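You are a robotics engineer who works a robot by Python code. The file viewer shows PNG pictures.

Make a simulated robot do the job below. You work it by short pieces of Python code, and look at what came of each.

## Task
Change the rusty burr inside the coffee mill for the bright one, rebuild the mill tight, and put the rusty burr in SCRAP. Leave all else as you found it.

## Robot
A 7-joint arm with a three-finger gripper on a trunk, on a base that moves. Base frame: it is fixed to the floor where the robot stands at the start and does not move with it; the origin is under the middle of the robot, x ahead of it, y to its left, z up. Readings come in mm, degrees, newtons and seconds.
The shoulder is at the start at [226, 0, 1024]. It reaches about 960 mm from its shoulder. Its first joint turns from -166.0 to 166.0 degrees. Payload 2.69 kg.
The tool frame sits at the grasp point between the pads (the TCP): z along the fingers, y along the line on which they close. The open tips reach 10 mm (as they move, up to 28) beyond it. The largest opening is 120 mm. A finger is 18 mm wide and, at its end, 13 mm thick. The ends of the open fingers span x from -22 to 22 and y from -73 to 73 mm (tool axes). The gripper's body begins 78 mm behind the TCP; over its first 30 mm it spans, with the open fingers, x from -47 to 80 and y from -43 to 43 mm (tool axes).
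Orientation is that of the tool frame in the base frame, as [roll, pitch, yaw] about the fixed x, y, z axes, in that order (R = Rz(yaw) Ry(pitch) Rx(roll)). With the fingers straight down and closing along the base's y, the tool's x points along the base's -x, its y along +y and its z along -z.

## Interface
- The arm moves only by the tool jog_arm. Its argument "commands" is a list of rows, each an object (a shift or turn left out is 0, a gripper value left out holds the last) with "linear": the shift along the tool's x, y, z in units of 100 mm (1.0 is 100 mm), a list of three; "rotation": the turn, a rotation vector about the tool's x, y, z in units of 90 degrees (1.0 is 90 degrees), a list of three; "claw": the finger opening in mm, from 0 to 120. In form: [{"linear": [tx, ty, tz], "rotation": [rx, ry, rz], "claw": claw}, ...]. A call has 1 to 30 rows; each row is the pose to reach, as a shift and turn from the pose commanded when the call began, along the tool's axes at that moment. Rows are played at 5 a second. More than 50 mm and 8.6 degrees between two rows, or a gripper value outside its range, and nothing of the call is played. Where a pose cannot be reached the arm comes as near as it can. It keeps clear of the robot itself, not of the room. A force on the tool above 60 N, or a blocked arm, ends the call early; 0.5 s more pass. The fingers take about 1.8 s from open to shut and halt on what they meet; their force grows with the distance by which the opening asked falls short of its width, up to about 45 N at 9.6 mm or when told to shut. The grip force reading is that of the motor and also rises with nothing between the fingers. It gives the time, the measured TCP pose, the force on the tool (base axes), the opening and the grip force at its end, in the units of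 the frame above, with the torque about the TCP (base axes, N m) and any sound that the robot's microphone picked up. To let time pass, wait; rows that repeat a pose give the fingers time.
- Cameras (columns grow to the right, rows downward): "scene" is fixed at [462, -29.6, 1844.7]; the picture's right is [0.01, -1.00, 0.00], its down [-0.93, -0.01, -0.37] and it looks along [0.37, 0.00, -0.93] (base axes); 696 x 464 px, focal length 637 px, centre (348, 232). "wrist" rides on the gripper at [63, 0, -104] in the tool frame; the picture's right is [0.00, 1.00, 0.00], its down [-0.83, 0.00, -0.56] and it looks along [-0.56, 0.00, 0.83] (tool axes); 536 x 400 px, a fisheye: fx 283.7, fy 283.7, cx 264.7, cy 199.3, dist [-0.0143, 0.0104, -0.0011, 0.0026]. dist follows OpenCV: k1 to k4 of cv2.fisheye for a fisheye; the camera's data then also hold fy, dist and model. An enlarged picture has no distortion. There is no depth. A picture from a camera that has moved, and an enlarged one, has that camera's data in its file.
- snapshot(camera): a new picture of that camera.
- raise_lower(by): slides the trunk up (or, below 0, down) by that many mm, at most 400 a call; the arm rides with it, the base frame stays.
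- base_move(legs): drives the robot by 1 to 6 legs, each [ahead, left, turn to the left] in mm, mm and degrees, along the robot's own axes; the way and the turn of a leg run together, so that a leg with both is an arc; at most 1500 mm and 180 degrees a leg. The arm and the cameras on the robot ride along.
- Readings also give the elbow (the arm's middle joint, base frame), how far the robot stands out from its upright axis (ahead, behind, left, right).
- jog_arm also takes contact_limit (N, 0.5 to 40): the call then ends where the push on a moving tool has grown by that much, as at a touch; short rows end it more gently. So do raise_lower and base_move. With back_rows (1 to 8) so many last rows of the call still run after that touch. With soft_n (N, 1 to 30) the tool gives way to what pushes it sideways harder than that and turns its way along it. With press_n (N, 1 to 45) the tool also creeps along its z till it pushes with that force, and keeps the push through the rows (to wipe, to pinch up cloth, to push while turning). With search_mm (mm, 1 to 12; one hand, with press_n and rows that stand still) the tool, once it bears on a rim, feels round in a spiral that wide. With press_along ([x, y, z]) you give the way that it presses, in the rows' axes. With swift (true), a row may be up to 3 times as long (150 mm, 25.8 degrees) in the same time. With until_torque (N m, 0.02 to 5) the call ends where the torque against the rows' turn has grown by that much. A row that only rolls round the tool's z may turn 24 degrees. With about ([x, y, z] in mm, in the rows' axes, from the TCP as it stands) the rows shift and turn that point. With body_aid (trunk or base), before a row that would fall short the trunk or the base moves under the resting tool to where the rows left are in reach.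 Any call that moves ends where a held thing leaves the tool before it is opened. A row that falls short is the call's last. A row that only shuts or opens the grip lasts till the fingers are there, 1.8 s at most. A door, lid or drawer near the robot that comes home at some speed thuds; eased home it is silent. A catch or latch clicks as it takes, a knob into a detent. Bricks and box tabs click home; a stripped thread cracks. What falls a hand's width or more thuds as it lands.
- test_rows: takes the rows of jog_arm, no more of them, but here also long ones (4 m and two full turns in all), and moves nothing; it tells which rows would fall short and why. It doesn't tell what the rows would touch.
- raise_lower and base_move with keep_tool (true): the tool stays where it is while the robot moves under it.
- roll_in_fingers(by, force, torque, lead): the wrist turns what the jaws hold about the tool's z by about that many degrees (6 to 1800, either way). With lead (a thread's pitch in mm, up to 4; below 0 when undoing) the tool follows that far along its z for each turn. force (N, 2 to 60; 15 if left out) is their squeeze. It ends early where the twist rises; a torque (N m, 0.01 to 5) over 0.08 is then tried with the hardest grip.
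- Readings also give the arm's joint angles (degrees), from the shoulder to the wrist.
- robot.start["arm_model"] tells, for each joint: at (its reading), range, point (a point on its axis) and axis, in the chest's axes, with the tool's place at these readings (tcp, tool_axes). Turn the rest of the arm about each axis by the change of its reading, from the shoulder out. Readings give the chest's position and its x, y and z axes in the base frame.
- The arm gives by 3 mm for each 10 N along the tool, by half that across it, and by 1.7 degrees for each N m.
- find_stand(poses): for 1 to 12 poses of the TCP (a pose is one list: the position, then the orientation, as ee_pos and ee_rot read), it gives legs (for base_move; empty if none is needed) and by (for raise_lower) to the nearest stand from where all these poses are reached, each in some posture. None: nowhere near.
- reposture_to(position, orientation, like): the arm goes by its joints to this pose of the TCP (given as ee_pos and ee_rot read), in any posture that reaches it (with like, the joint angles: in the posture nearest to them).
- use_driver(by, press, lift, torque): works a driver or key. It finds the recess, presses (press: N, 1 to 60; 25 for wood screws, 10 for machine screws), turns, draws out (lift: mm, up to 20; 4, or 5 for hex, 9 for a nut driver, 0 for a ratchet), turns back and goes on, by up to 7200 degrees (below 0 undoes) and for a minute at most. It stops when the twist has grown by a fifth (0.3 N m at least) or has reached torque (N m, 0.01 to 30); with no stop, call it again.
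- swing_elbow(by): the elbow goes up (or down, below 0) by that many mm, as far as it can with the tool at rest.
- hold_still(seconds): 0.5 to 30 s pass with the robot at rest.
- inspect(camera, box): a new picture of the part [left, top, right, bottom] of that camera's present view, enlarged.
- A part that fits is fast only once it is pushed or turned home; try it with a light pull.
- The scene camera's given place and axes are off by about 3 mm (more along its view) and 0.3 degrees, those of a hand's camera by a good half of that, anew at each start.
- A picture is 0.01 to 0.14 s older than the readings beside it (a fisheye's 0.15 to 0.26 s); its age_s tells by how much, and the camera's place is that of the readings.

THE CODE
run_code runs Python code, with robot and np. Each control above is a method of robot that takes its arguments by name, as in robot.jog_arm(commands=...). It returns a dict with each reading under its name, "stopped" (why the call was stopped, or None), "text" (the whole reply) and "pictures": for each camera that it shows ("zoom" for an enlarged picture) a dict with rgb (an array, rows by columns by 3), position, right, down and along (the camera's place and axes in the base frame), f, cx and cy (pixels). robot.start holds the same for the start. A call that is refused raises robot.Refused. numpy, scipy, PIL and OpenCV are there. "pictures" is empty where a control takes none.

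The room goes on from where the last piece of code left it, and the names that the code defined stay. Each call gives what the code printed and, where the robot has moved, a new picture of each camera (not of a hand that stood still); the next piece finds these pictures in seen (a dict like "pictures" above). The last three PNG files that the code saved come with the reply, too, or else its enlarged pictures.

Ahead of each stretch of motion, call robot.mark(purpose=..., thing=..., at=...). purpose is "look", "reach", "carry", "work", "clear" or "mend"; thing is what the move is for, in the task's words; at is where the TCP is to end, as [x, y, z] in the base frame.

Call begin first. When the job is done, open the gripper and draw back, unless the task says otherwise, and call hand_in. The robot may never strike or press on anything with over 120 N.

Request:
begin()

```text
The code runs in /workdir/runs/start0.
time: 0.0
ee_pos: [382.9, -273.9, 1056.6]
ee_rot: [180.0, 0.0, -180.0]
wrist_force: [-0.5, -1.1, -1.1]
ft_torque: [0.01, 0.0, 0.0]
width: 120.0
grip_force: 0.1
joint angles: [-12.1, 115.7, 56.4, 121.3, 50.0, 101.5, 58.7]
elbow: [541.9, 38.8, 1199.6]
trunk travel left (down, up): [-601.0, 12.0]
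robot x, y, heading: [4.7, 7.8, -0.2]
stands out: [620.0, 306.0, 306.0, 356.0]
chest position: [126.1, 0.0, 1023.6]
chest axes: [[1.0, 0.0, 0.0], [0.0, 1.0, 0.0], [0.0, 0.0, 1.0]]
at 0 s; pictures: scene, wrist
```

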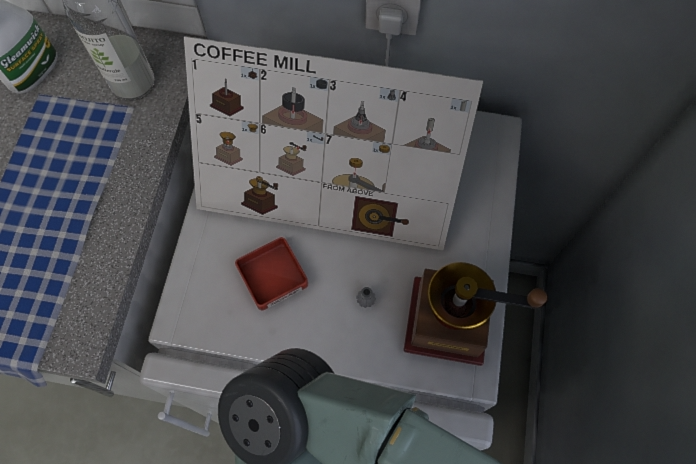

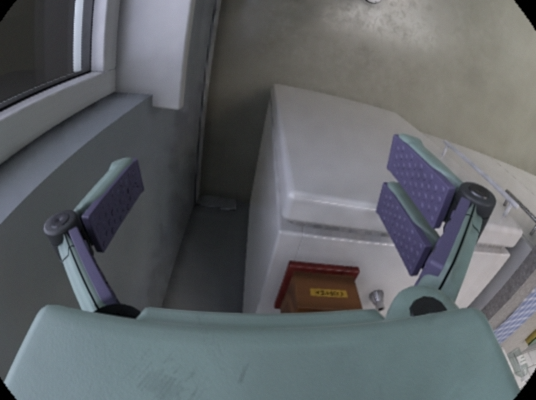

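```python
from PIL import Image
import cv2
def sv(p,name):
    Image.fromarray(p['rgb']).save(name)
print(robot.start.keys())
print(robot.start['arm_model'])
for k,v in robot.start['pictures'].items():
    print(k,{a:b for a,b in v.items() if a!='rgb'})
r=robot.inspect(camera='scene',box=[180,30,490,255]); sv(r['pictures']['zoom'],'a.png'); print(r['text'])
r=robot.inspect(camera='scene',box=[390,245,560,375]); sv(r['pictures']['zoom'],'b.png')
r=robot.inspect(camera='scene',box=[225,225,390,335]); sv(r['pictures']['zoom'],'c.png')
print({a:b for a,b in r['pictures']['zoom'].items() if a!='rgb'})
```

```text
dict_keys(['stopped', 'text', 'time', 'ee_pos', 'ee_rot', 'wrist_force', 'ft_torque', 'width', 'grip_force', 'joint angles', 'elbow', 'trunk travel left (down, up)', 'robot x, y, heading', 'stands out', 'chest position', 'chest axes', 'pictures', 'arm_model'])
{'at': [-12.12, 115.74, 56.41, 121.35, 49.97, 101.51, 58.68], 'range': [[-164.0, 164.0], [-66.0, 124.0], [-147.0, 147.0], [2.0, 147.0], [-164.0, 164.0], [-115.0, 115.0], [-172.0, 172.0]], 'point': [[100.0, 0.0, 100.0], [100.0, 0.0, 0.0], [195.1, 20.4, 46.9], [414.9, 37.6, 173.9], [381.7, -69.0, 219.1], [257.0, -273.9, 268.0], [257.0, -273.9, 198.0]], 'axis': [[0.0, 0.0, -1.0], [0.2099, -0.9777, 0.0], [0.8807, 0.1891, 0.4342], [0.4698, -0.465, -0.7504], [-0.5095, -0.837, 0.1997], [0.8542, -0.52, -0.0001], [-0.0001, 0.0, -1.0]], 'slides': [False, False, False, False, False, False, False], 'tcp': [256.9, -273.9, 32.6], 'tool_axes': [[-1.0, 0.0002, 0.0001], [0.0002, 1.0, 0.0], [-0.0001, 0.0, -1.0]]}
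scene {'position': array([ 462. ,  -29.6, 1844.7]), 'right': array([ 0.0114, -0.9999,  0.    ]), 'down': array([-0.9279, -0.0106, -0.3727]), 'along': array([ 0.3727,  0.0043, -0.9279]), 'f': 637.4, 'cx': 348.0, 'cy': 232.0, 'age_s': 0.113}
wrist {'position': array([ 320.5, -273.8, 1160.5]), 'right': array([-5.5e-03,  1.0e+00,  9.0e-04]), 'down': array([0.8312, 0.0041, 0.556 ]), 'along': array([ 0.556 ,  0.0038, -0.8312]), 'f': 283.7, 'cx': 264.7, 'cy': 199.3, 'fy': 283.7, 'dist': array([-0.0143,  0.0104, -0.0011,  0.0026]), 'model': 'fisheye', 'age_s': 0.225}
2.06 times; it has an f, cx and cy of its own
{'position': array([ 462. ,  -29.6, 1844.7]), 'right': array([ 0.0114, -0.9999,  0.    ]), 'down': array([-0.9279, -0.0106, -0.3727]), 'along': array([ 0.3727,  0.0043, -0.9279]), 'f': 2688.7, 'cx': 518.8, 'cy': 29.5, 'age_s': 0.113}
at 0 s; pictures: a.png, b.png, c.png
```

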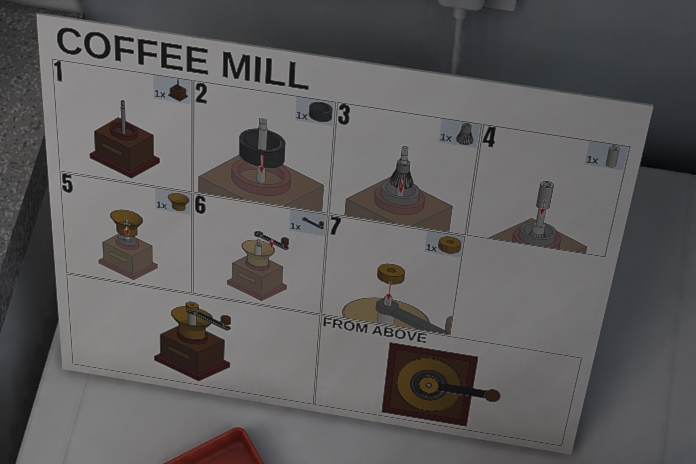

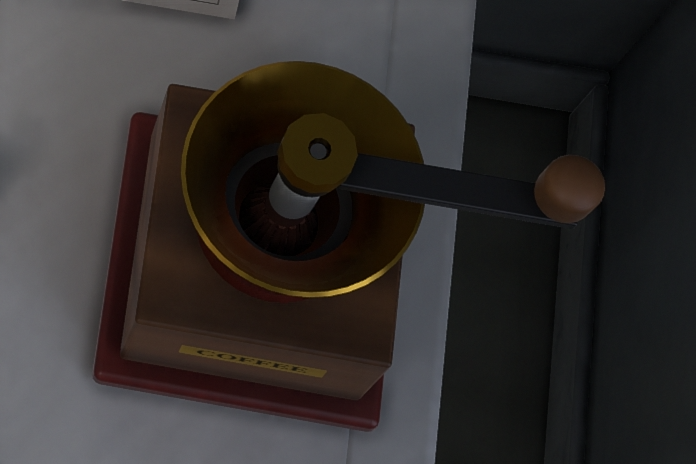

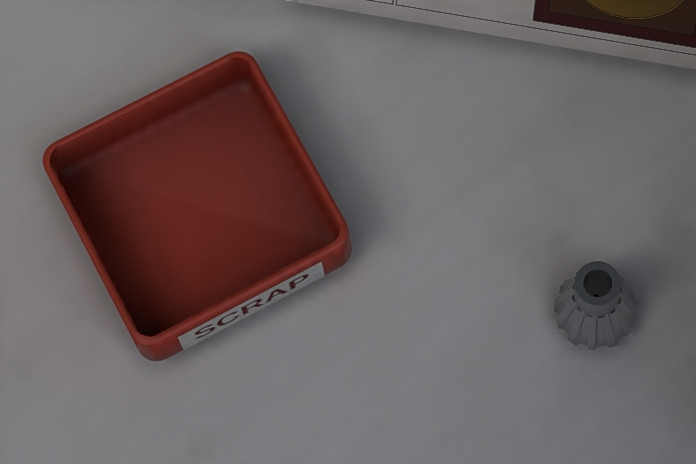

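```python
def zoom(box,name,cam='scene',gain=1.0):
    r=robot.inspect(camera=cam,box=box); p=r['pictures']['zoom']
    im=p['rgb'].astype(float)
    if gain!=1: im=255*(im/255)**(1/gain)
    Image.fromarray(im.clip(0,255).astype('uint8')).save(name); return p
def tile(boxes,name,gain=1.5,cols=2):
    ims=[]
    for b in boxes:
        p=robot.inspect(camera='scene',box=b)['pictures']['zoom']
        im=255*(p['rgb']/255.)**(1/gain); ims.append(im.astype('uint8'))
    H=max(i.shape[0] for i in ims);W=max(i.shape[1] for i in ims)
    rows=(len(ims)+cols-1)//cols
    o=np.zeros((H*rows,W*cols,3),'uint8')
    for k,i in enumerate(ims): o[(k//cols)*H:(k//cols)*H+i.shape[0],(k%cols)*W:(k%cols)*W+i.shape[1]]=i
    Image.fromarray(o).save(name)
tile([[185,55,275,120],[250,68,340,133],[320,78,410,143],[390,90,480,155]],'a.png')
tile([[185,112,275,177],[250,120,340,185],[315,130,405,195],[215,165,305,225]],'b.png')
tile([[335,185,425,245],[415,252,505,332]],'c.png',gain=1.8)
```

```text
at 0 s; pictures: a.png, b.png, c.png
```

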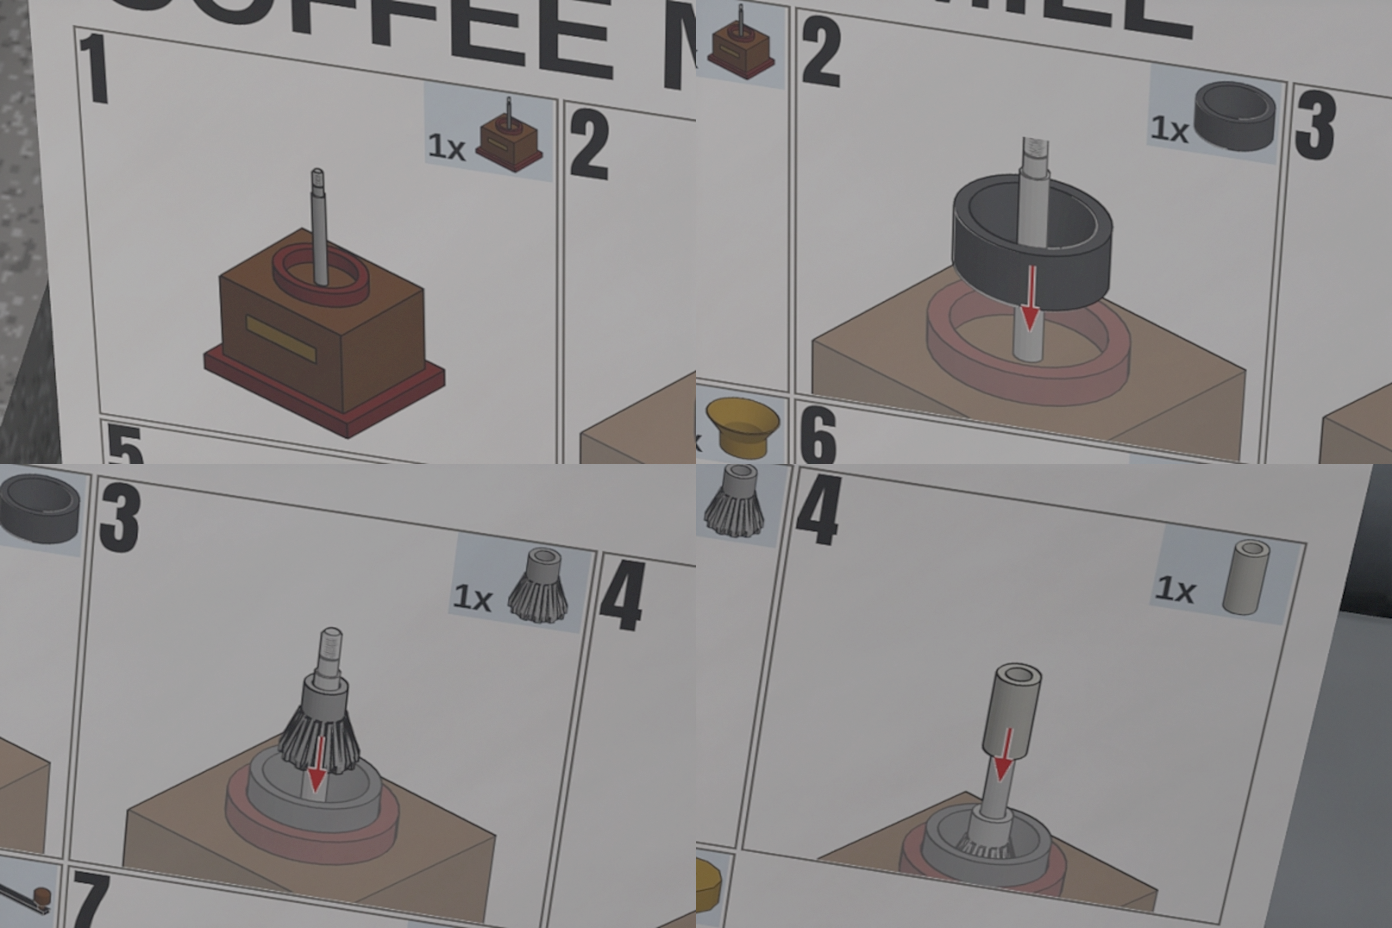

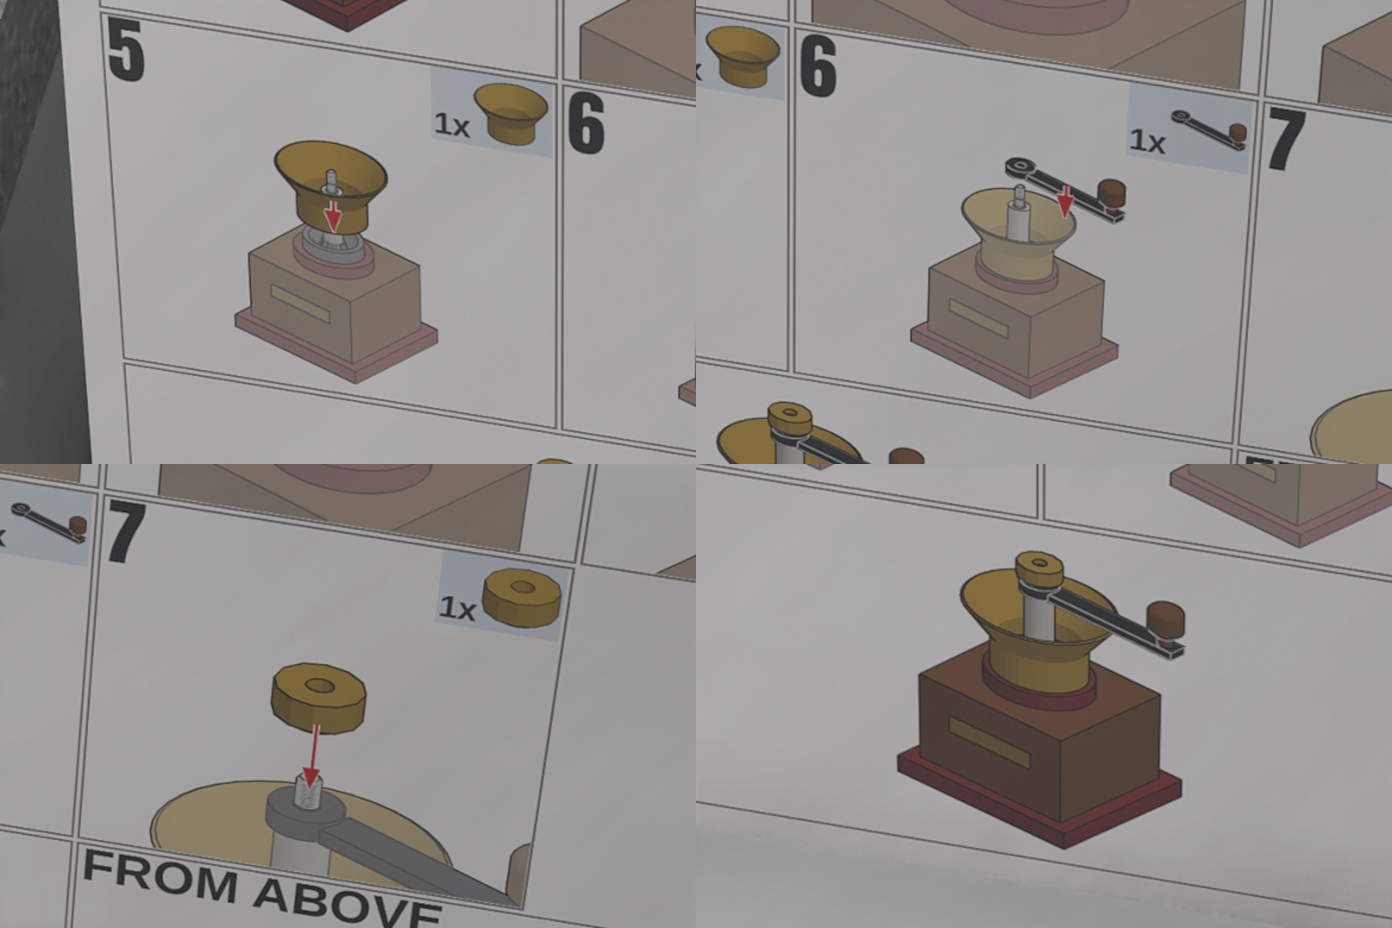

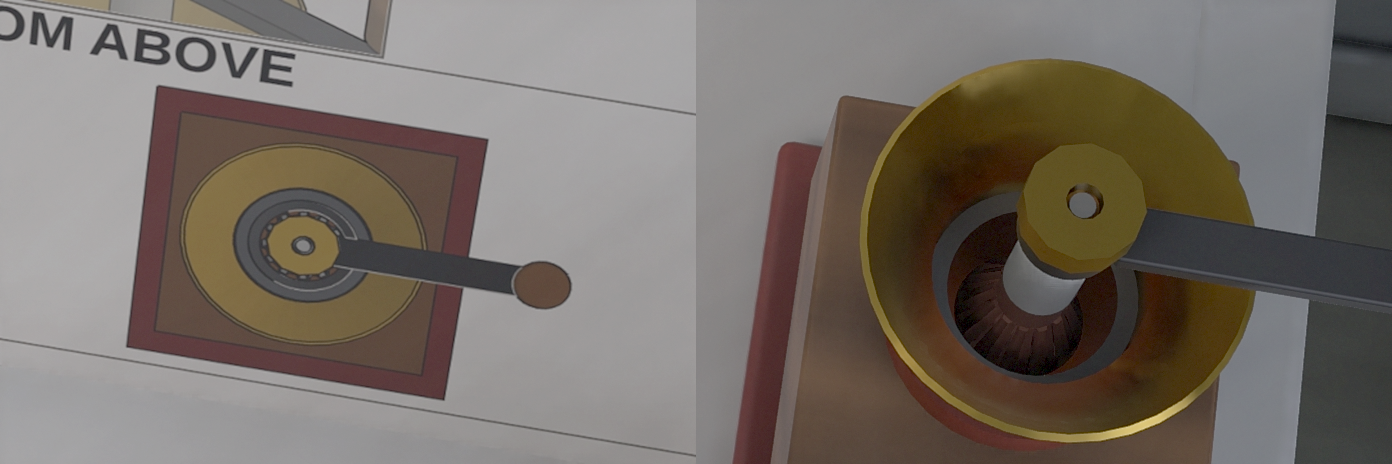

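```python
from scipy.spatial.transform import Rotation as Rot
def ray(p,u,v):
    if p.get('model')=='fisheye':
        K=np.array([[p['f'],0,p['cx']],[0,p['fy'],p['cy']],[0,0,1]])
        x,y=cv2.fisheye.undistortPoints(np.array([[[u,v]]],float),K,np.array(p['dist'],float))[0,0]
    else:
        x=(u-p['cx'])/p['f'];y=(v-p['cy'])/p.get('fy',p['f'])
    d=x*np.array(p['right'])+y*np.array(p['down'])+np.array(p['along'])
    return np.array(p['position'],float),d/np.linalg.norm(d)
def onz(p,u,v,z):
    o,d=ray(p,u,v); return o+d*(z-o[2])/d[2]
def tri(*obs):
    A=np.zeros((3,3));b=np.zeros(3);rs=[ray(*o) for o in obs]
    for o,d in rs:
        M=np.eye(3)-np.outer(d,d);A+=M;b+=M@o
    X=np.linalg.solve(A,b)
    return X.round(1),[round(float(np.linalg.norm(np.cross(X-o,d))),1) for o,d in rs]
def proj(p,X):
    X=np.atleast_2d(np.array(X,float))-np.array(p['position'])
    c=np.stack([X@np.array(p['right']),X@np.array(p['down']),X@np.array(p['along'])],1)
    if p.get('model')=='fisheye':
        K=np.array([[p['f'],0,p['cx']],[0,p['fy'],p['cy']],[0,0,1]])
        return cv2.fisheye.projectPoints(c[None],np.zeros(3),np.zeros(3),K,np.array(p['dist'],float))[0][0]
    return np.stack([p['cx']+p['f']*c[:,0]/c[:,2],p['cy']+p.get('fy',p['f'])*c[:,1]/c[:,2]],1)
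W0=zoom([265,235,405,325],'a.png','wrist',1.3)
S0=zoom([345,245,555,385],'b.png','scene',1.6)
print({a:b for a,b in W0.items() if a!='rgb'},W0['rgb'].shape)
Sfull0=robot.start['pictures']['scene']
Image.fromarray((255*(Sfull0['rgb']/255.)**(1/1.6)).astype('uint8')).resize((1392,928),Image.LANCZOS).save('c.png')
```

```text
{'position': array([ 320.5, -273.8, 1160.5]), 'right': array([-5.5e-03,  1.0e+00,  9.0e-04]), 'down': array([0.8312, 0.0041, 0.556 ]), 'along': array([ 0.556 ,  0.0038, -0.8312]), 'f': 916.0, 'cx': -1.1, 'cy': -30.6, 'age_s': 0.225} (536, 536, 3)
at 0 s; pictures: a.png, b.png, c.png
```

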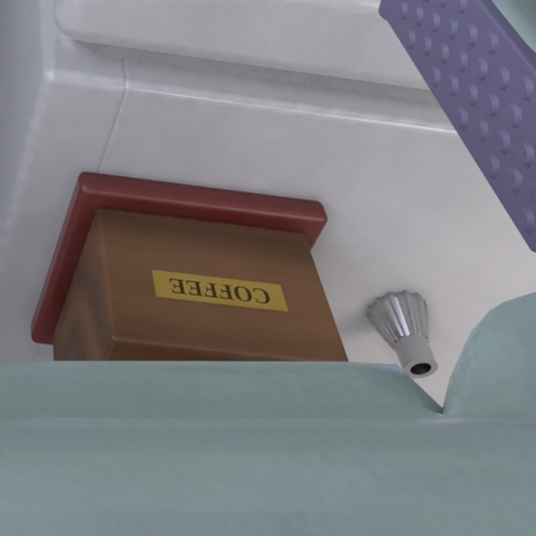

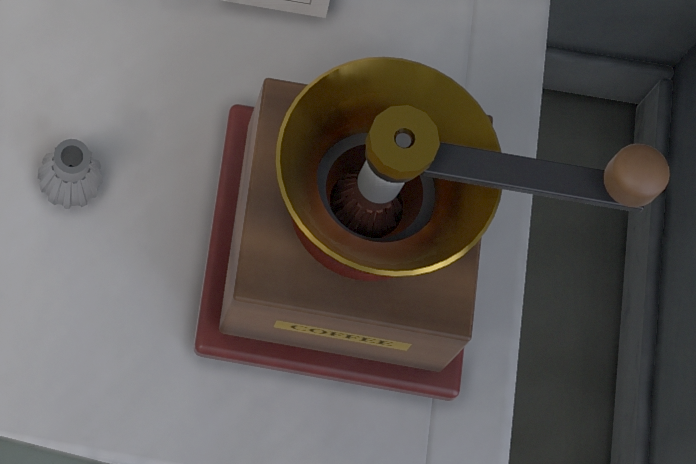

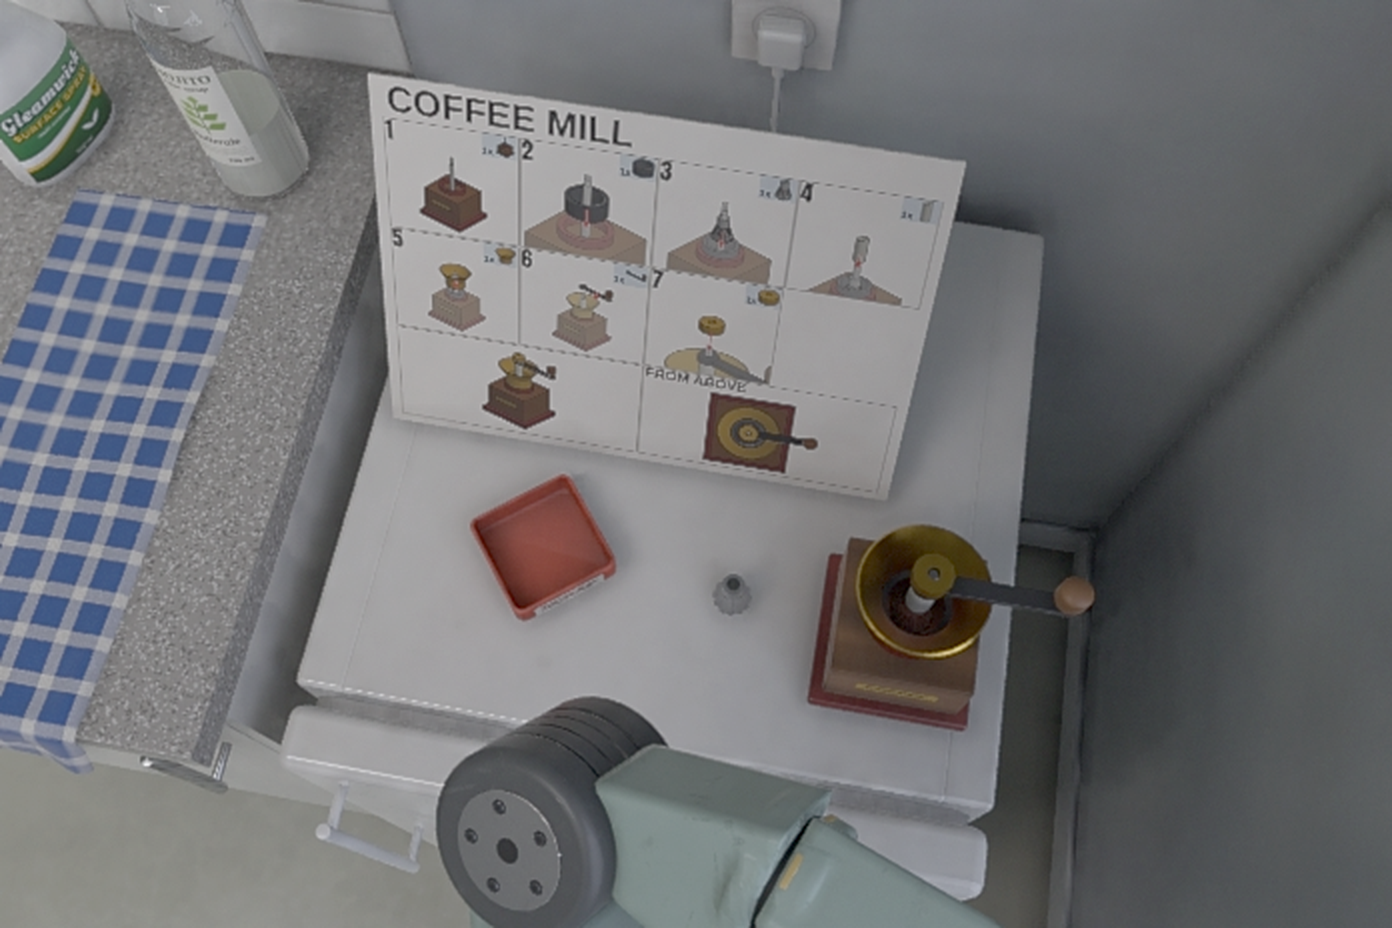

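```python
for n,w,s in [('burr top',(421,368),(72,156)),('lab br',(152,270),(406,351)),('lab bl',(281,285),(273,327)),('lab tl',(288,311),(277,320)),('lab tr',(156,297),(412,344)),('box tfr',(113,340),(471,338)),('box bfr',(98,209),(441,372)),('box bfl',(304,234),(219,333)),('plinth fr bottom',(82,173),(455,400)),('plinth fl bottom',(320,202),(197,356))]:
    print(n,tri((W0,*w),(S0,*s)))
```

```text
burr top (array([746.6, -56. , 886. ]), [0.6, 0.6])
lab br (array([ 653. , -204.8,  900.1]), [0.2, 0.2])
lab bl (array([ 663.4, -145.9,  899.6]), [0.2, 0.2])
lab tl (array([ 663.8, -146.2,  912.8]), [0.2, 0.2])
lab tr (array([ 653.3, -205. ,  913.8]), [0.2, 0.2])
box tfr (array([ 651.6, -226.1,  935.7]), [0.6, 0.6])
box bfr (array([ 649.7, -226. ,  868.6]), [0.4, 0.4])
box bfl (array([ 667.6, -125.2,  867.1]), [0.8, 0.8])
plinth fr bottom (array([ 638.9, -233.6,  856.7]), [0.9, 0.9])
plinth fl bottom (array([ 659.2, -115.7,  854.7]), [0.7, 0.7])
at 0 s; pictures: none, as the robot has not moved
```

```python
for n,s in [('tfl',(234,294)),('tfr',(471,338)),('tbl',(265,78)),('tbr',(492,117))]:
    print(n,onz(S0,*s,936).round(1))
for z in range(980,1060,10): print(z,'nut',onz(S0,404,138,z).round(1),'hopper',onz(S0,389,166,z).round(1),'knob',onz(S0,640,172,z).round(1))
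for n,s in [('fl',(150,342)),('fr',(497,402)),('br',(521,118)),('board l',(197,209)),('board r',(443,249)),('tray',(272,273)),('burr',(366,298))]:
    print(n,onz(Sfull0,*s,852).round(1))
for z in (1000,1050,1100,1150):print(z,onz(Sfull0,184,37,z).round(),onz(Sfull0,483,81,z).round())
print(onz(Sfull0,548,262,0),onz(Sfull0,536,460,0),onz(Sfull0,548,262,80),onz(Sfull0,536,460,80))
for z in (900,1000,1100,1200): print(onz(Sfull0,696,95,z))
```

```text
tfl [ 669.9 -124.8  936. ]
tfr [ 651.8 -226.7  936. ]
tbl [ 769.2 -141.6  936. ]
tbr [ 751.8 -243.1  936. ]
980 nut [ 728.  -194.6  980. ] hopper [ 715.6 -187.5  980. ] knob [ 714.1 -293.7  980. ]
990 nut [ 724.9 -192.7  990. ] hopper [ 712.6 -185.7  990. ] knob [ 711.2 -290.7  990. ]
1000 nut [ 721.9 -190.8 1000. ] hopper [ 709.7 -183.8 1000. ] knob [ 708.3 -287.6 1000. ]
1010 nut [ 718.8 -188.9 1010. ] hopper [ 706.8 -182.  1010. ] knob [ 705.4 -284.5 1010. ]
1020 nut [ 715.7 -187.  1020. ] hopper [ 703.8 -180.2 1020. ] knob [ 702.5 -281.5 1020. ]
1030 nut [ 712.6 -185.  1030. ] hopper [ 700.9 -178.4 1030. ] knob [ 699.6 -278.4 1030. ]
1040 nut [ 709.6 -183.1 1040. ] hopper [ 698.  -176.5 1040. ] knob [ 696.6 -275.4 1040. ]
1050 nut [ 706.5 -181.2 1050. ] hopper [ 695.  -174.7 1050. ] knob [ 693.7 -272.3 1050. ]
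fl [671.1 283.6 852. ]
fr [ 585.6 -254.   852. ]
br [1086.4 -335.3  852. ]
board l [900.  232.6 852. ]
board r [ 832.1 -183.1  852. ]
tray [787.   98.5 852. ]
burr [746.5 -55.3 852. ]
1000 [1140.  245. 1000.] [1061. -236. 1000.]
1050 [1100.  229. 1050.] [1025. -224. 1050.]
1100 [1060.  213. 1100.] [ 990. -211. 1100.]
1150 [1020.  196. 1150.] [ 954. -199. 1150.]
[1110.96146517 -634.3443377     0.        ] [ 538.74483006 -541.37032171    0.        ] [1082.81763841 -608.11809657   80.        ] [ 535.41659977 -519.17612984   80.        ]
[1106.47226902 -630.58345413  900.        ]
[1038.25248824 -566.96712576 1000.        ]
[ 970.03270746 -503.35079739 1100.        ]
[ 901.81292668 -439.73446902 1200.        ]
at 0 s; pictures: none, as the robot has not moved
```

```python
from scipy.spatial.transform import Slerp
np.set_printoptions(suppress=True,precision=2,linewidth=160)
S1=zoom([425,255,555,335],'x.png','scene',1.6)
RD=np.diag([-1.,1,-1])
def RY(yaw): return Rot.from_euler('z',yaw,degrees=True).as_matrix()@RD
st={'r':robot.start}
def P(): return np.array(st['r']['ee_pos'],float)
def RM(): return Rot.from_euler('xyz',st['r']['ee_rot'],degrees=True).as_matrix()
def YAW(R=None):
    R=RM() if R is None else R
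    M=R@RD; return np.degrees(np.arctan2(M[1,0],M[0,0]))
def rep(r,full=False):
    st['r']=r
    if full: print(r['text'])
    else:
        print('t',r['time'],'pos',r['ee_pos'],'yaw %.1f'%YAW(),'z-axis',(RM()[:2,2]*57.3).round(2),'F',r['wrist_force'],'T',r['ft_torque'],'w',r['width'],'g',r['grip_force'],'j7',r['joint angles'][6],'stop',r['stopped'])
        for l in r['text'].split('\n'):
            if l.split(':')[0] not in ('time','ee_pos','ee_rot','wrist_force','ft_torque','width','grip_force','joint angles','elbow','trunk travel left (down, up)','robot x, y, heading','stands out','chest position','chest axes'): print('  |',l)
    return r
def row(p0,R0,p,R,claw=None):
    d={'linear':(R0.T@(np.array(p,float)-p0)/100).tolist(),'rotation':(Rot.from_matrix(R0.T@R).as_rotvec(degrees=True)/90).tolist()}
    if claw is not None: d['claw']=float(claw)
    return d
def plan(pts,yaw=None,claw=None,step=36,blend=25,R1=None,turn=(0,1),cl=(0,1),p0=None,R0=None):
    """smooth path through pts; corners rounded, eased; turning and claw change within the given shares of the way"""
    p0=P() if p0 is None else p0; R0=RM() if R0 is None else R0
    if R1 is None: R1=R0 if yaw is None else RY(yaw)
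    Q=[p0]+[np.array(q,float) for q in pts]; C=[Q[0]]
    for i in range(1,len(Q)-1):
        a=Q[i-1]-Q[i];b=Q[i+1]-Q[i];la=np.linalg.norm(a);lb=np.linalg.norm(b)
        A=Q[i]+a/la*min(blend,la/2);B=Q[i]+b/lb*min(blend,lb/2)
        for t in np.linspace(0,1,12): C.append((1-t)**2*A+2*t*(1-t)*Q[i]+t*t*B)
    C.append(Q[-1]);C=np.array(C)
    s=np.r_[0,np.cumsum(np.linalg.norm(np.diff(C,axis=0),axis=1))];L=max(s[-1],1e-6)
    rv=Rot.from_matrix(R0.T@R1).as_rotvec(degrees=True);ang=np.linalg.norm(rv)
    w0=float(np.clip(st['r']['width'],0,120))
    for n in range(1,31):
        t=np.arange(n+1)/n;a=0.25
        u=np.where(t<a,t*t/(2*a),np.where(t>1-a,(1-a)-(1-t)**2/(2*a),t-a/2))/(1-a)
        k=np.clip((u-turn[0])/(turn[1]-turn[0]),0,1)
        if np.diff(u).max()*L<=step and np.diff(k).max()*ang<=8.3: break
    rows=[]
    for ui,ki in zip(u[1:],k[1:]):
        p=np.array([np.interp(ui*L,s,C[:,j]) for j in range(3)])
        R=R0@Rot.from_rotvec(rv*ki,degrees=True).as_matrix()
        c=None
        if claw is not None and ui>cl[0]: c=w0+(claw-w0)*np.clip((ui-cl[0])/(cl[1]-cl[0]),0,1)
        rows.append(row(p0,R0,p,R,c))
    return rows
def go(pts,yaw=None,claw=None,kw={},**k):
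    return rep(robot.jog_arm(commands=plan(pts,yaw,claw,**k),**kw))
print(robot.test_rows(commands=plan([[600,-205,1105],[710,-184,1090]],0,56))['text'])
robot.mark(purpose='reach',thing='nut of the coffee mill',at=[711,-184,1056])
r=go([[610,-205,1105]],0,56)
print(r['text'])
W1f=r['pictures']['wrist']
```

```text
every row is in reach
t 2.2 pos [608.5, -202.6, 1104.9] yaw 0.0 z-axis [-0.2 -0.1] F [-0.4, -1.1, 0.0] T [-0.02, 0.01, 0.0] w 55.5 g 0.0 j7 98.6 stop None
  | joints allow a turn about the tool's z of: [70.0, -270.0]
time: 2.2
ee_pos: [608.5, -202.6, 1104.9]
ee_rot: [-179.9, -0.2, -180.0]
wrist_force: [-0.4, -1.1, 0.0]
ft_torque: [-0.02, 0.01, 0.0]
width: 55.5
grip_force: 0.0
joint angles: [-25.8, 113.6, 62.0, 95.2, 61.4, 113.1, 98.6]
elbow: [530.5, 112.8, 1183.9]
joints allow a turn about the tool's z of: [70.0, -270.0]
trunk travel left (down, up): [-601.0, 12.0]
robot x, y, heading: [4.7, 7.8, -0.2]
stands out: [657.0, 306.0, 306.0, 306.0]
chest position: [126.0, 0.0, 1024.0]
chest axes: [[1.0, 0.0, 0.0001], [0.0, 1.0, -0.0001], [-0.0001, 0.0001, 1.0]]
Traceback (most recent call last):
  File "code6", line 56, in <module>
    W1f=r['pictures']['wrist']
        ~~~~~~~~~~~~~^^^^^^^^^
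KeyError: 'wrist'
at 2 s; pictures: scene, wrist, x.png
```

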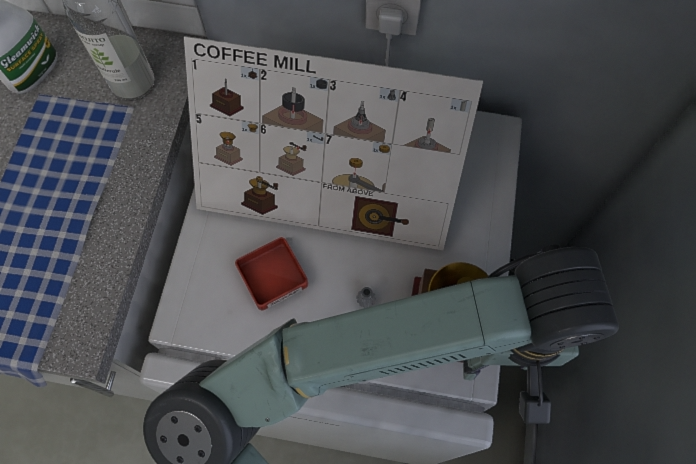

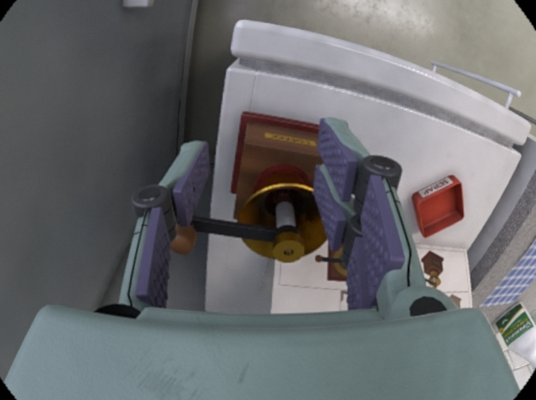

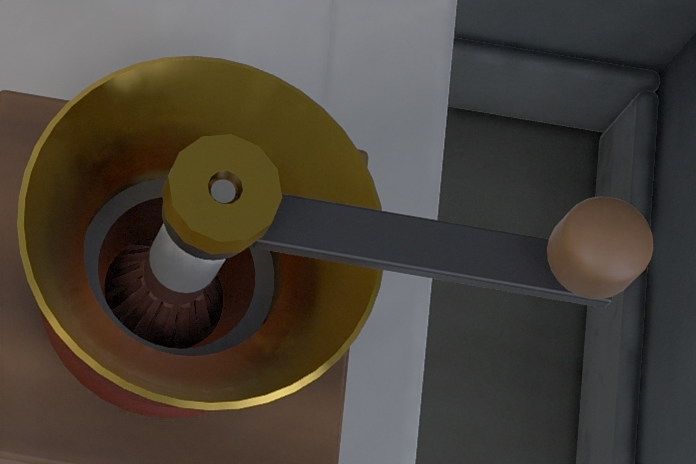

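```python
W1f=seen['wrist']
W1=zoom([255,195,325,270],'a.png','wrist',1.6)
W1b=zoom([160,105,370,290],'b.png','wrist',1.6)
W1c=zoom([160,130,230,260],'c.png','wrist',1.6)
print({a:b for a,b in W1.items() if a!='rgb'})
```

```text
{'position': array([ 547.9, -203.5, 1209. ]), 'right': array([-0.,  1., -0.]), 'down': array([0.83, 0.  , 0.55]), 'along': array([ 0.55,  0.  , -0.83]), 'f': 1952.8, 'cx': 86.1, 'cy': 30.2, 'age_s': 0.216}
at 2 s; pictures: a.png, b.png, c.png
```

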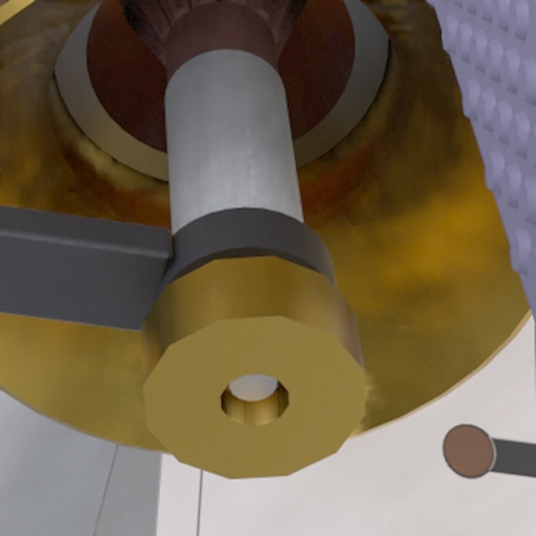

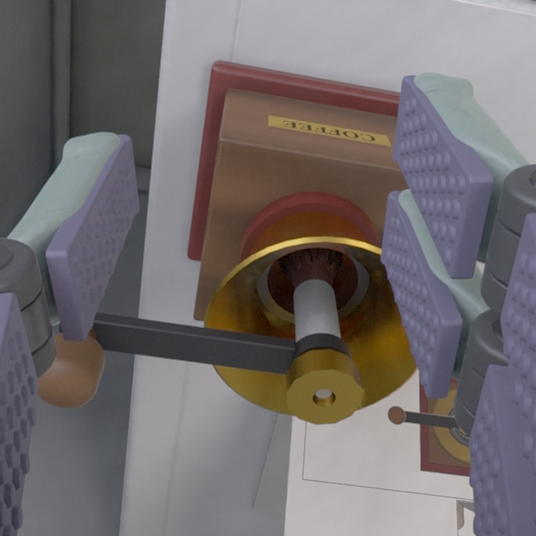

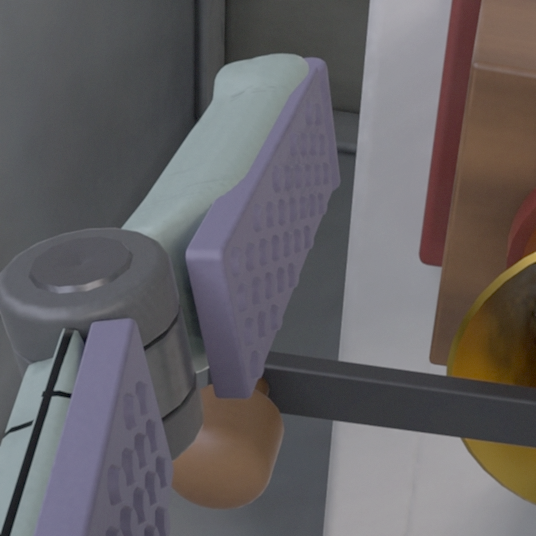

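```python
print('nut top',tri((W1,255,398),(S1,225,187)))
print('shaft top',tri((W1,253,383),(S1,223,191)))
print('box tfr',tri((W1b,218,138),(S0,471,338)),tri((W1b,218,138),(W0,113,340)))
print('lab br',tri((W1b,268,114),(S0,406,351)),tri((W1b,268,114),(W0,152,270)))
print('lab tr',tri((W1b,268,127),(S0,412,344)),tri((W1b,268,127),(W0,156,297)))
def intool(p,u,v,ax,val,p0=None,R0=None):
    p0=P() if p0 is None else p0;R0=RM() if R0 is None else R0
    o,d=ray(p,u,v);o=R0.T@(o-p0);d=R0.T@d
    return o+d*(val-o[ax])/d[ax]
for uv in [(326,63),(340,182),(222,255),(251,395)]: print(intool(W1c,*uv,1,-27.75))
for uv in [(403,77),(393,157),(389,192),(381,256),(473,180),(452,277),(444,322),(428,396)]: print(intool(W1b,*uv,1,27.75))
N=tri((W1,255,398),(S1,225,187))[0]
print('nut dia',onz(W1,144,398,N[2]),onz(W1,366,398,N[2]),onz(W1,250,316,N[2]),onz(W1,260,477,N[2]))
print('hole',onz(W1,221,398,N[2]),onz(W1,289,398,N[2]))
def oncyl(p,u,v,c,r):
    o,d=ray(p,u,v);a=d[:2]@d[:2];e=o[:2]-np.array(c[:2]);b=2*e@d[:2];cc=e@e-r*r
    t=(-b-np.sqrt(max(b*b-4*a*cc,0)))/(2*a);return o+t*d
print('nut bottom',oncyl(W1,246,257,N,13.3))
print('hub w',onz(W1,334,280,N[2]-12),'sleeve w',onz(W1,171,225,N[2]-28),onz(W1,303,220,N[2]-28))
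print('hub bottom',oncyl(W1,243,208,N,11))
print('sleeve bottom',oncyl(W1,222,49,N,8.5))
for z in (995,998,1001): print('hop',onz(W1b,205,322,z),onz(W1b,315,237,z),onz(W1b,285,410,z),onz(W1b,415,375,z))
```

```text
nut top (array([ 708.8, -183. , 1043.5]), [0.4, 0.4])
shaft top (array([ 708.5, -183. , 1041.2]), [0.6, 0.6])
box tfr (array([ 646.7, -221.7,  963.5]), [1.2, 1.2]) (array([ 661.3, -224.8,  929.1]), [0.7, 0.7])
lab br (array([ 649.5, -201.7,  926. ]), [2.2, 2.2]) (array([ 663.9, -202.7,  891.6]), [0.3, 0.3])
lab tr (array([ 649.3, -201.5,  942.2]), [2.3, 2.3]) (array([ 665.6, -202.6,  904.7]), [0.4, 0.4])
[ 10.44 -27.75  19.31]
[ -5.67 -27.75  19.38]
[ 13.35 -27.75 -28.36]
[ -1.81 -27.75 -27.85]
[17.93 27.75 34.72]
[-0.42 27.75 35.2 ]
[-9.15 27.75 35.02]
[-27.13  27.75  35.46]
[ 20.68  27.75 -20.3 ]
[  3.76  27.75 -19.39]
[ -4.77  27.75 -19.73]
[-21.99  27.75 -18.89]
nut dia [ 709.13 -196.32 1043.5 ] [ 708.97 -170.51 1043.5 ] [ 696.38 -184.64 1043.5 ] [ 722.05 -182.13 1043.5 ]
hole [ 709.08 -187.36 1043.5 ] [ 709.03 -179.46 1043.5 ]
nut bottom [ 695.59 -184.51 1034.21]
hub w [ 701.38 -173.55 1031.5 ] sleeve w [ 706.16 -192.29 1015.5 ] [ 705.24 -175.54 1015.5 ]
hub bottom [ 697.84 -183.98 1022.34]
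sleeve bottom [ 700.4  -184.27  983.98]
hop [ 714.34 -228.46  995.  ] [ 673.82 -185.29  995.  ] [ 764.22 -194.77  995.  ] [ 742.78 -138.93  995.  ]
hop [ 712.   -228.11  998.  ] [ 672.06 -185.55  998.  ] [ 761.19 -194.89  998.  ] [ 740.04 -139.83  998.  ]
hop [ 709.67 -227.76 1001.  ] [ 670.29 -185.8  1001.  ] [ 758.16 -195.02 1001.  ] [ 737.31 -140.74 1001.  ]
at 2 s; pictures: none, as the robot has not moved
```

```python
pose1=(P(),RM())
r=go([[718,-182,1085]],0,44)
pose2=(P(),RM())
W2f=robot.snapshot(camera='wrist')['pictures']['wrist']
u,v=proj(W2f,[718,-182,1030])[0];print(u,v)
W2=zoom([int(u-42),int(v-42),int(u+42),int(v+42)],'a.png','wrist',1.6)
W2b=zoom([120,10,370,220],'b.png','wrist',1.6)
```

```text
t 3.6 pos [719.2, -184.5, 1084.0] yaw -0.1 z-axis [-0.1  0. ] F [0.4, -0.7, 0.4] T [0.01, -0.03, -0.03] w 45.3 g 0.0 j7 116.1 stop None
  | joints allow a turn about the tool's z of: [50.0, -290.0]
269.57046374401637 136.36311073917517
at 4 s; pictures: scene, wrist, a.png, b.png
```

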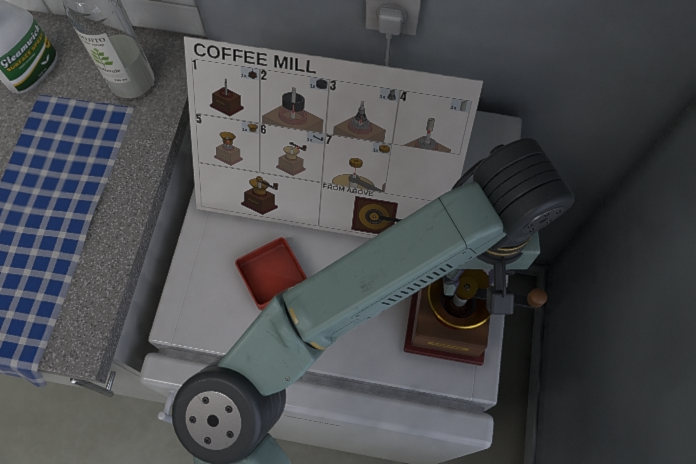

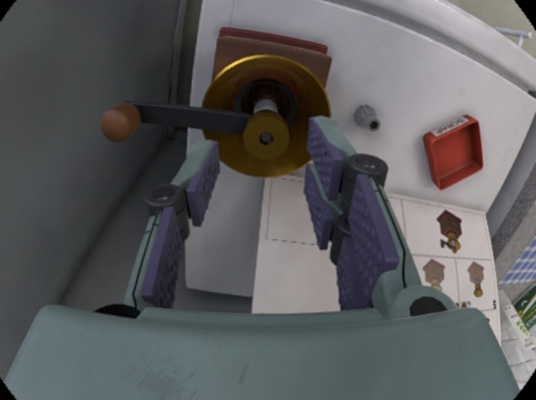

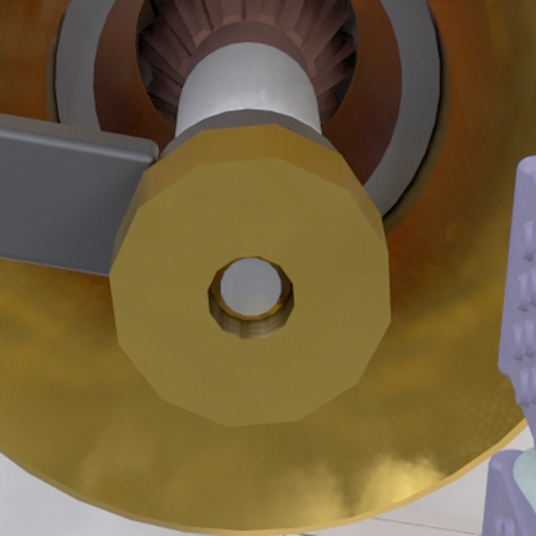

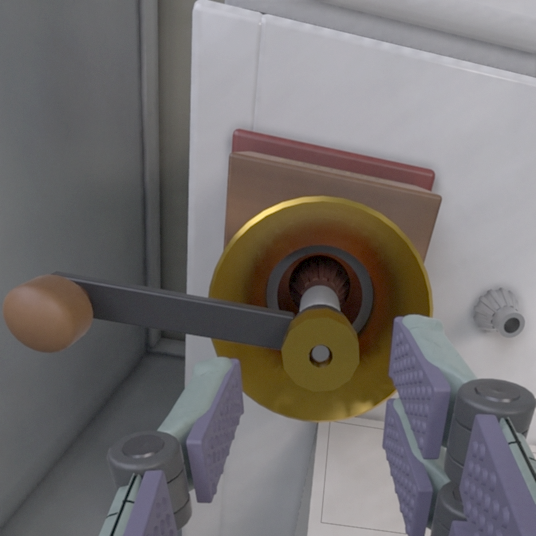

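```python
s=robot.snapshot(camera='wrist');print(s.keys(),s['text'])
print(W2['position'],W1['position'],W1f['position'])
print('nut top',tri((W1,255,398),(W2,251,297)))
print('shaft top',tri((W1,253,381),(W2,251,287)))
print('box tfr',tri((W1b,218,138),(W0,113,340),(W2b,229,154)),tri((W1b,218,138),(W2b,229,154)))
print('burr top',tri((W0,421,368),(W2b,511,324)))
print('plinth',tri((W0,82,173),(W1b,215,61),(W2b,235,129)))
Fa=zoom([175,130,245,230],'a.png','wrist',1.4)
Fb=zoom([290,110,360,180],'b.png','wrist',1.4)
Fc=zoom([280,150,360,255],'c.png','wrist',1.4)
```

```text
dict_keys(['stopped', 'text', 'taken', 'pictures']) taken
[ 657.1 -185.3 1188.1] [ 547.9 -203.5 1209. ] [ 547.9 -203.5 1209. ]
nut top (array([ 717.3, -183.1, 1035.2]), [0.8, 0.8])
shaft top (array([ 717.5, -183.1, 1032. ]), [0.7, 0.7])
box tfr (array([ 660.7, -225.3,  929.8]), [0.5, 1.1, 1.0]) (array([ 660.5, -225.6,  931.8]), [0.4, 0.4])
burr top (array([755.3, -53.8, 880.5]), [1.5, 1.5])
plinth (array([ 649.6, -232.6,  847.1]), [1.4, 1.3, 2.0])
at 4 s; pictures: a.png, b.png, c.png
```

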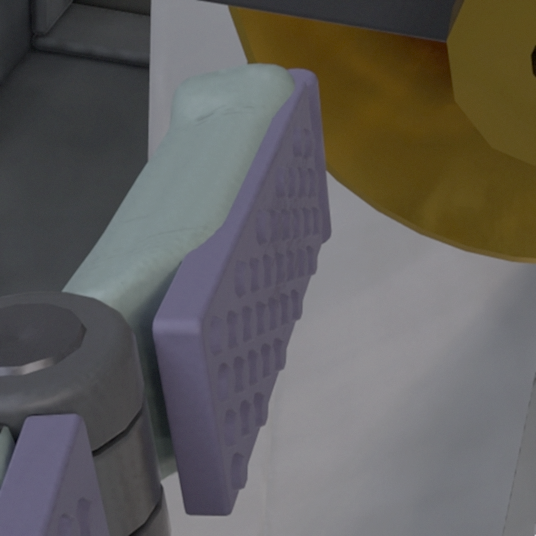

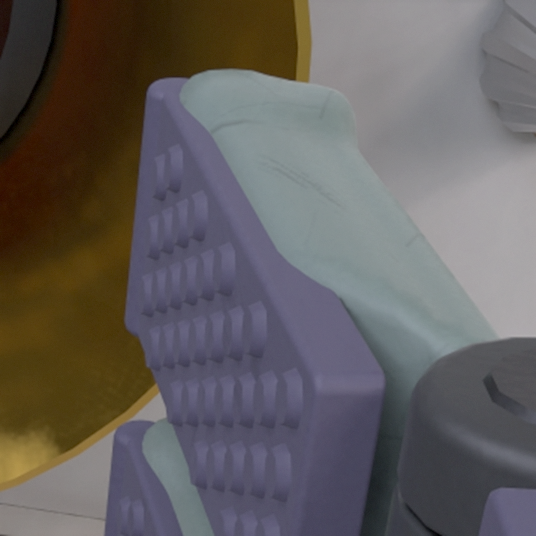

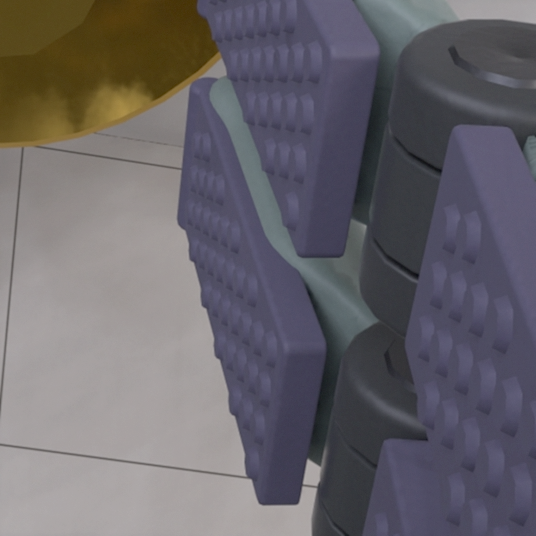

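```python
from scipy.optimize import least_squares
w0=robot.start['pictures']['wrist']
CT=np.array([62.5,0.1,-103.9]); CR=RD.T@np.stack([w0['right'],w0['down'],w0['along']],1)
CR=Rot.from_matrix(CR).as_matrix()
def nrm(p,u,v): return np.array([(u-p['cx'])/p['f'],(v-p['cy'])/p['f']])
obs=[(Fa,316,74,9,-1,0),(Fa,332,238,-9,-1,0),(Fa,202,325,9,-1,1),(Fa,232,516,-9,-1,1),(Fb,149,81,22,1,0),(Fb,124,331,4,1,0),(Fb,313,381,22,1,1),(Fc,299,257,4,1,1),(Fc,192,80,-4,1,0),(Fc,177,226,-22,1,0),(Fc,284,345,-4,1,1),(Fc,258,505,-22,1,1)]
def res(q):
    c=CT+q[:3];R=Rot.from_rotvec(q[3:6],degrees=True).as_matrix()@CR;h,zt,L=q[6:9];o=[]
    for p,u,v,x,s,k in obs:
        X=R.T@(np.array([x,s*h,zt-k*L])-c);o+=list((X[:2]/X[2]-nrm(p,u,v))/0.002)
    return np.r_[o,q[:3]/1.7,q[3:6]/0.17,(h-22.65)/1.0,(zt-27.3)/1.0]
f=least_squares(res,np.r_[np.zeros(6),22.6,27,50]);print(f.x,f.fun.round(1),np.sqrt(np.diag(np.linalg.inv(f.jac.T@f.jac))))
```

```text
[-0.03 -0.23 -2.66 -0.27  0.39 -0.04 24.04 28.22 47.47] [-3.7 -0.6 -3.9 -1.1  2.9 -0.2  2.7  2.1  3.   0.3  3.1 -1.4 -1.8 -1.3 -2.8  1.7  2.4 -0.1  2.7 -2.2 -2.   0.  -1.8  1.8 -0.  -0.1 -1.6 -1.6  2.3 -0.2  1.4
  0.9] [0.39 0.29 1.07 0.12 0.15 0.12 0.15 0.89 0.45]
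at 4 s; pictures: none, as the robot has not moved
```

```python
def camR(p): return Rot.from_matrix(np.stack([p['right'],p['down'],p['along']],1)).as_matrix()
def toolpose(p):
    R=camR(p)@CR.T; return np.array(p['position'])-R@CT,R
views={'0':W0,'1':W1,'2':W2}
pts={'nut':[('1',W1,255,398,1),('2',W2,251,297,1),('s',S1,225,187,1)],
 'tfr':[('1',W1b,218,138,1.5),('0',W0,113,340,1.5),('2',W2b,229,154,1.5),('s',S0,471,338,1.5)],
 'tfl':[('2',W2b,441,197,1.5),('s',S0,234,294,1.5)],
 'burr':[('0',W0,421,368,1),('2',W2b,511,324,1),('s',S0,72,156,1)],
 'lbr':[('1',W1b,268,114,1),('0',W0,152,270,1),('s',S0,406,351,1)],
 'ltr':[('1',W1b,268,127,1),('0',W0,156,297,1),('s',S0,412,344,1)],
 'lbl':[('1',W1b,386,134,1),('0',W0,281,285,1),('s',S0,273,327,1)],
 'ltl':[('1',W1b,391,147,1),('0',W0,288,311,1),('s',S0,277,320,1)]}
def bundle(show=True):
    vk=list(views);pk=list(pts)
    def res(q):
        c=CT+q[:3];R=Rot.from_rotvec(q[3:6],degrees=True).as_matrix()@CR;h,zt,L,dw,tilt,dw2=q[6:12];o=[]
        for p,u,v,x,s,k in obs:
            xc={9:0,-9:0,22:13,4:13,-4:-13,-22:-13}[x];xx=x-np.sign(x-xc)*(dw2 if k else dw)
            X=R.T@(np.array([xx,s*(h+k*tilt),zt-k*L])-c);o+=list((X[:2]/X[2]-nrm(p,u,v))/0.003)
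        sp=np.array(S0['position'])+q[12:15];sR=Rot.from_rotvec(q[15:18],degrees=True).as_matrix()@camR(S0)
        V=q[18:18+6*len(vk)].reshape(-1,6);Xs=q[18+6*len(vk):].reshape(-1,3);cams={'s':(sp,sR)}
        for k,d in zip(vk,V):
            tp,tR=toolpose(views[k]);tR=Rot.from_rotvec(d[3:],degrees=True).as_matrix()@tR;cams[k]=(tp+d[:3]+tR@c,tR@R)
        for k,X in zip(pk,Xs):
            for vw,p,u,v,sg in pts[k]:
                cp,cR=cams[vw];Y=cR.T@(X-cp);o+=list((Y[:2]/Y[2]-nrm(p,u,v))*p['f']/sg)
        return np.r_[o,q[:3]/2,q[3:6]/0.2,(h-23.2)/1.0,(zt-27.3)/1.0,dw,dw2,tilt,q[12:15]/4,q[15:18]/0.3,(V/[.3,.3,.3,.07,.07,.07]).ravel()]
    q0=np.r_[np.zeros(6),23,27,48,0,0,0,np.zeros(6+6*len(vk)),np.ravel([tri(*[o[1:4] for o in pts[k]])[0] for k in pk])]
    f=least_squares(res,q0);sd=np.sqrt(np.diag(np.linalg.inv(f.jac.T@f.jac)));q=f.x
    print('cost',f.cost,len(f.fun)-len(q));print('cam',q[:6],sd[:6]);print('fing',q[6:12],sd[6:12]);print('scene',q[12:18]);print(q[18:18+6*len(vk)].reshape(-1,6))
    for k,X,s in zip(pk,q[18+6*len(vk):].reshape(-1,3),sd[18+6*len(vk):].reshape(-1,3)): print(k,X,s)
    return q
q=bundle()
print(toolpose(W2),toolpose(W1))
```

```text
cost 16.251464820053847 47
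cam [ 0.27  0.81 -1.53  0.09  0.11  0.29] [0.6  0.32 1.29 0.14 0.14 0.09]
fing [22.9  27.59 45.93 -0.16  1.65  0.3 ] [0.26 0.93 0.61 0.2  0.23 0.17]
scene [ 1.9  -0.76 -2.19  0.18 -0.4  -0.11]
[[ 0.1  -0.04  0.1  -0.   -0.04 -0.02]
 [-0.36 -0.43 -0.2  -0.06  0.08 -0.03]
 [ 0.25  0.47  0.12  0.04 -0.03 -0.  ]]
nut [ 718.36 -183.05 1033.78] [0.75 0.32 1.56]
tfr [ 660.08 -225.77  930.54] [0.83 0.58 1.7 ]
tfl [ 678.1  -123.71  931.4 ] [0.95 0.73 3.14]
burr [756.17 -54.13 881.13] [1.03 0.82 2.13]
lbr [ 662.17 -204.03  893.66] [0.88 0.6  1.8 ]
ltr [ 662.83 -204.17  907.66] [0.86 0.57 1.76]
lbl [ 672.43 -144.43  893.92] [0.88 0.62 1.85]
ltl [ 673.02 -144.47  907.47] [0.86 0.6  1.81]
(array([ 719.62, -185.46, 1084.21]), array([[-1.,  0.,  0.],
       [ 0.,  1., -0.],
       [-0., -0., -1.]])) (array([ 610.06, -203.93, 1104.9 ]), array([[-1.,  0., -0.],
       [ 0.,  1., -0.],
       [ 0., -0., -1.]]))
at 4 s; pictures: none, as the robot has not moved
```

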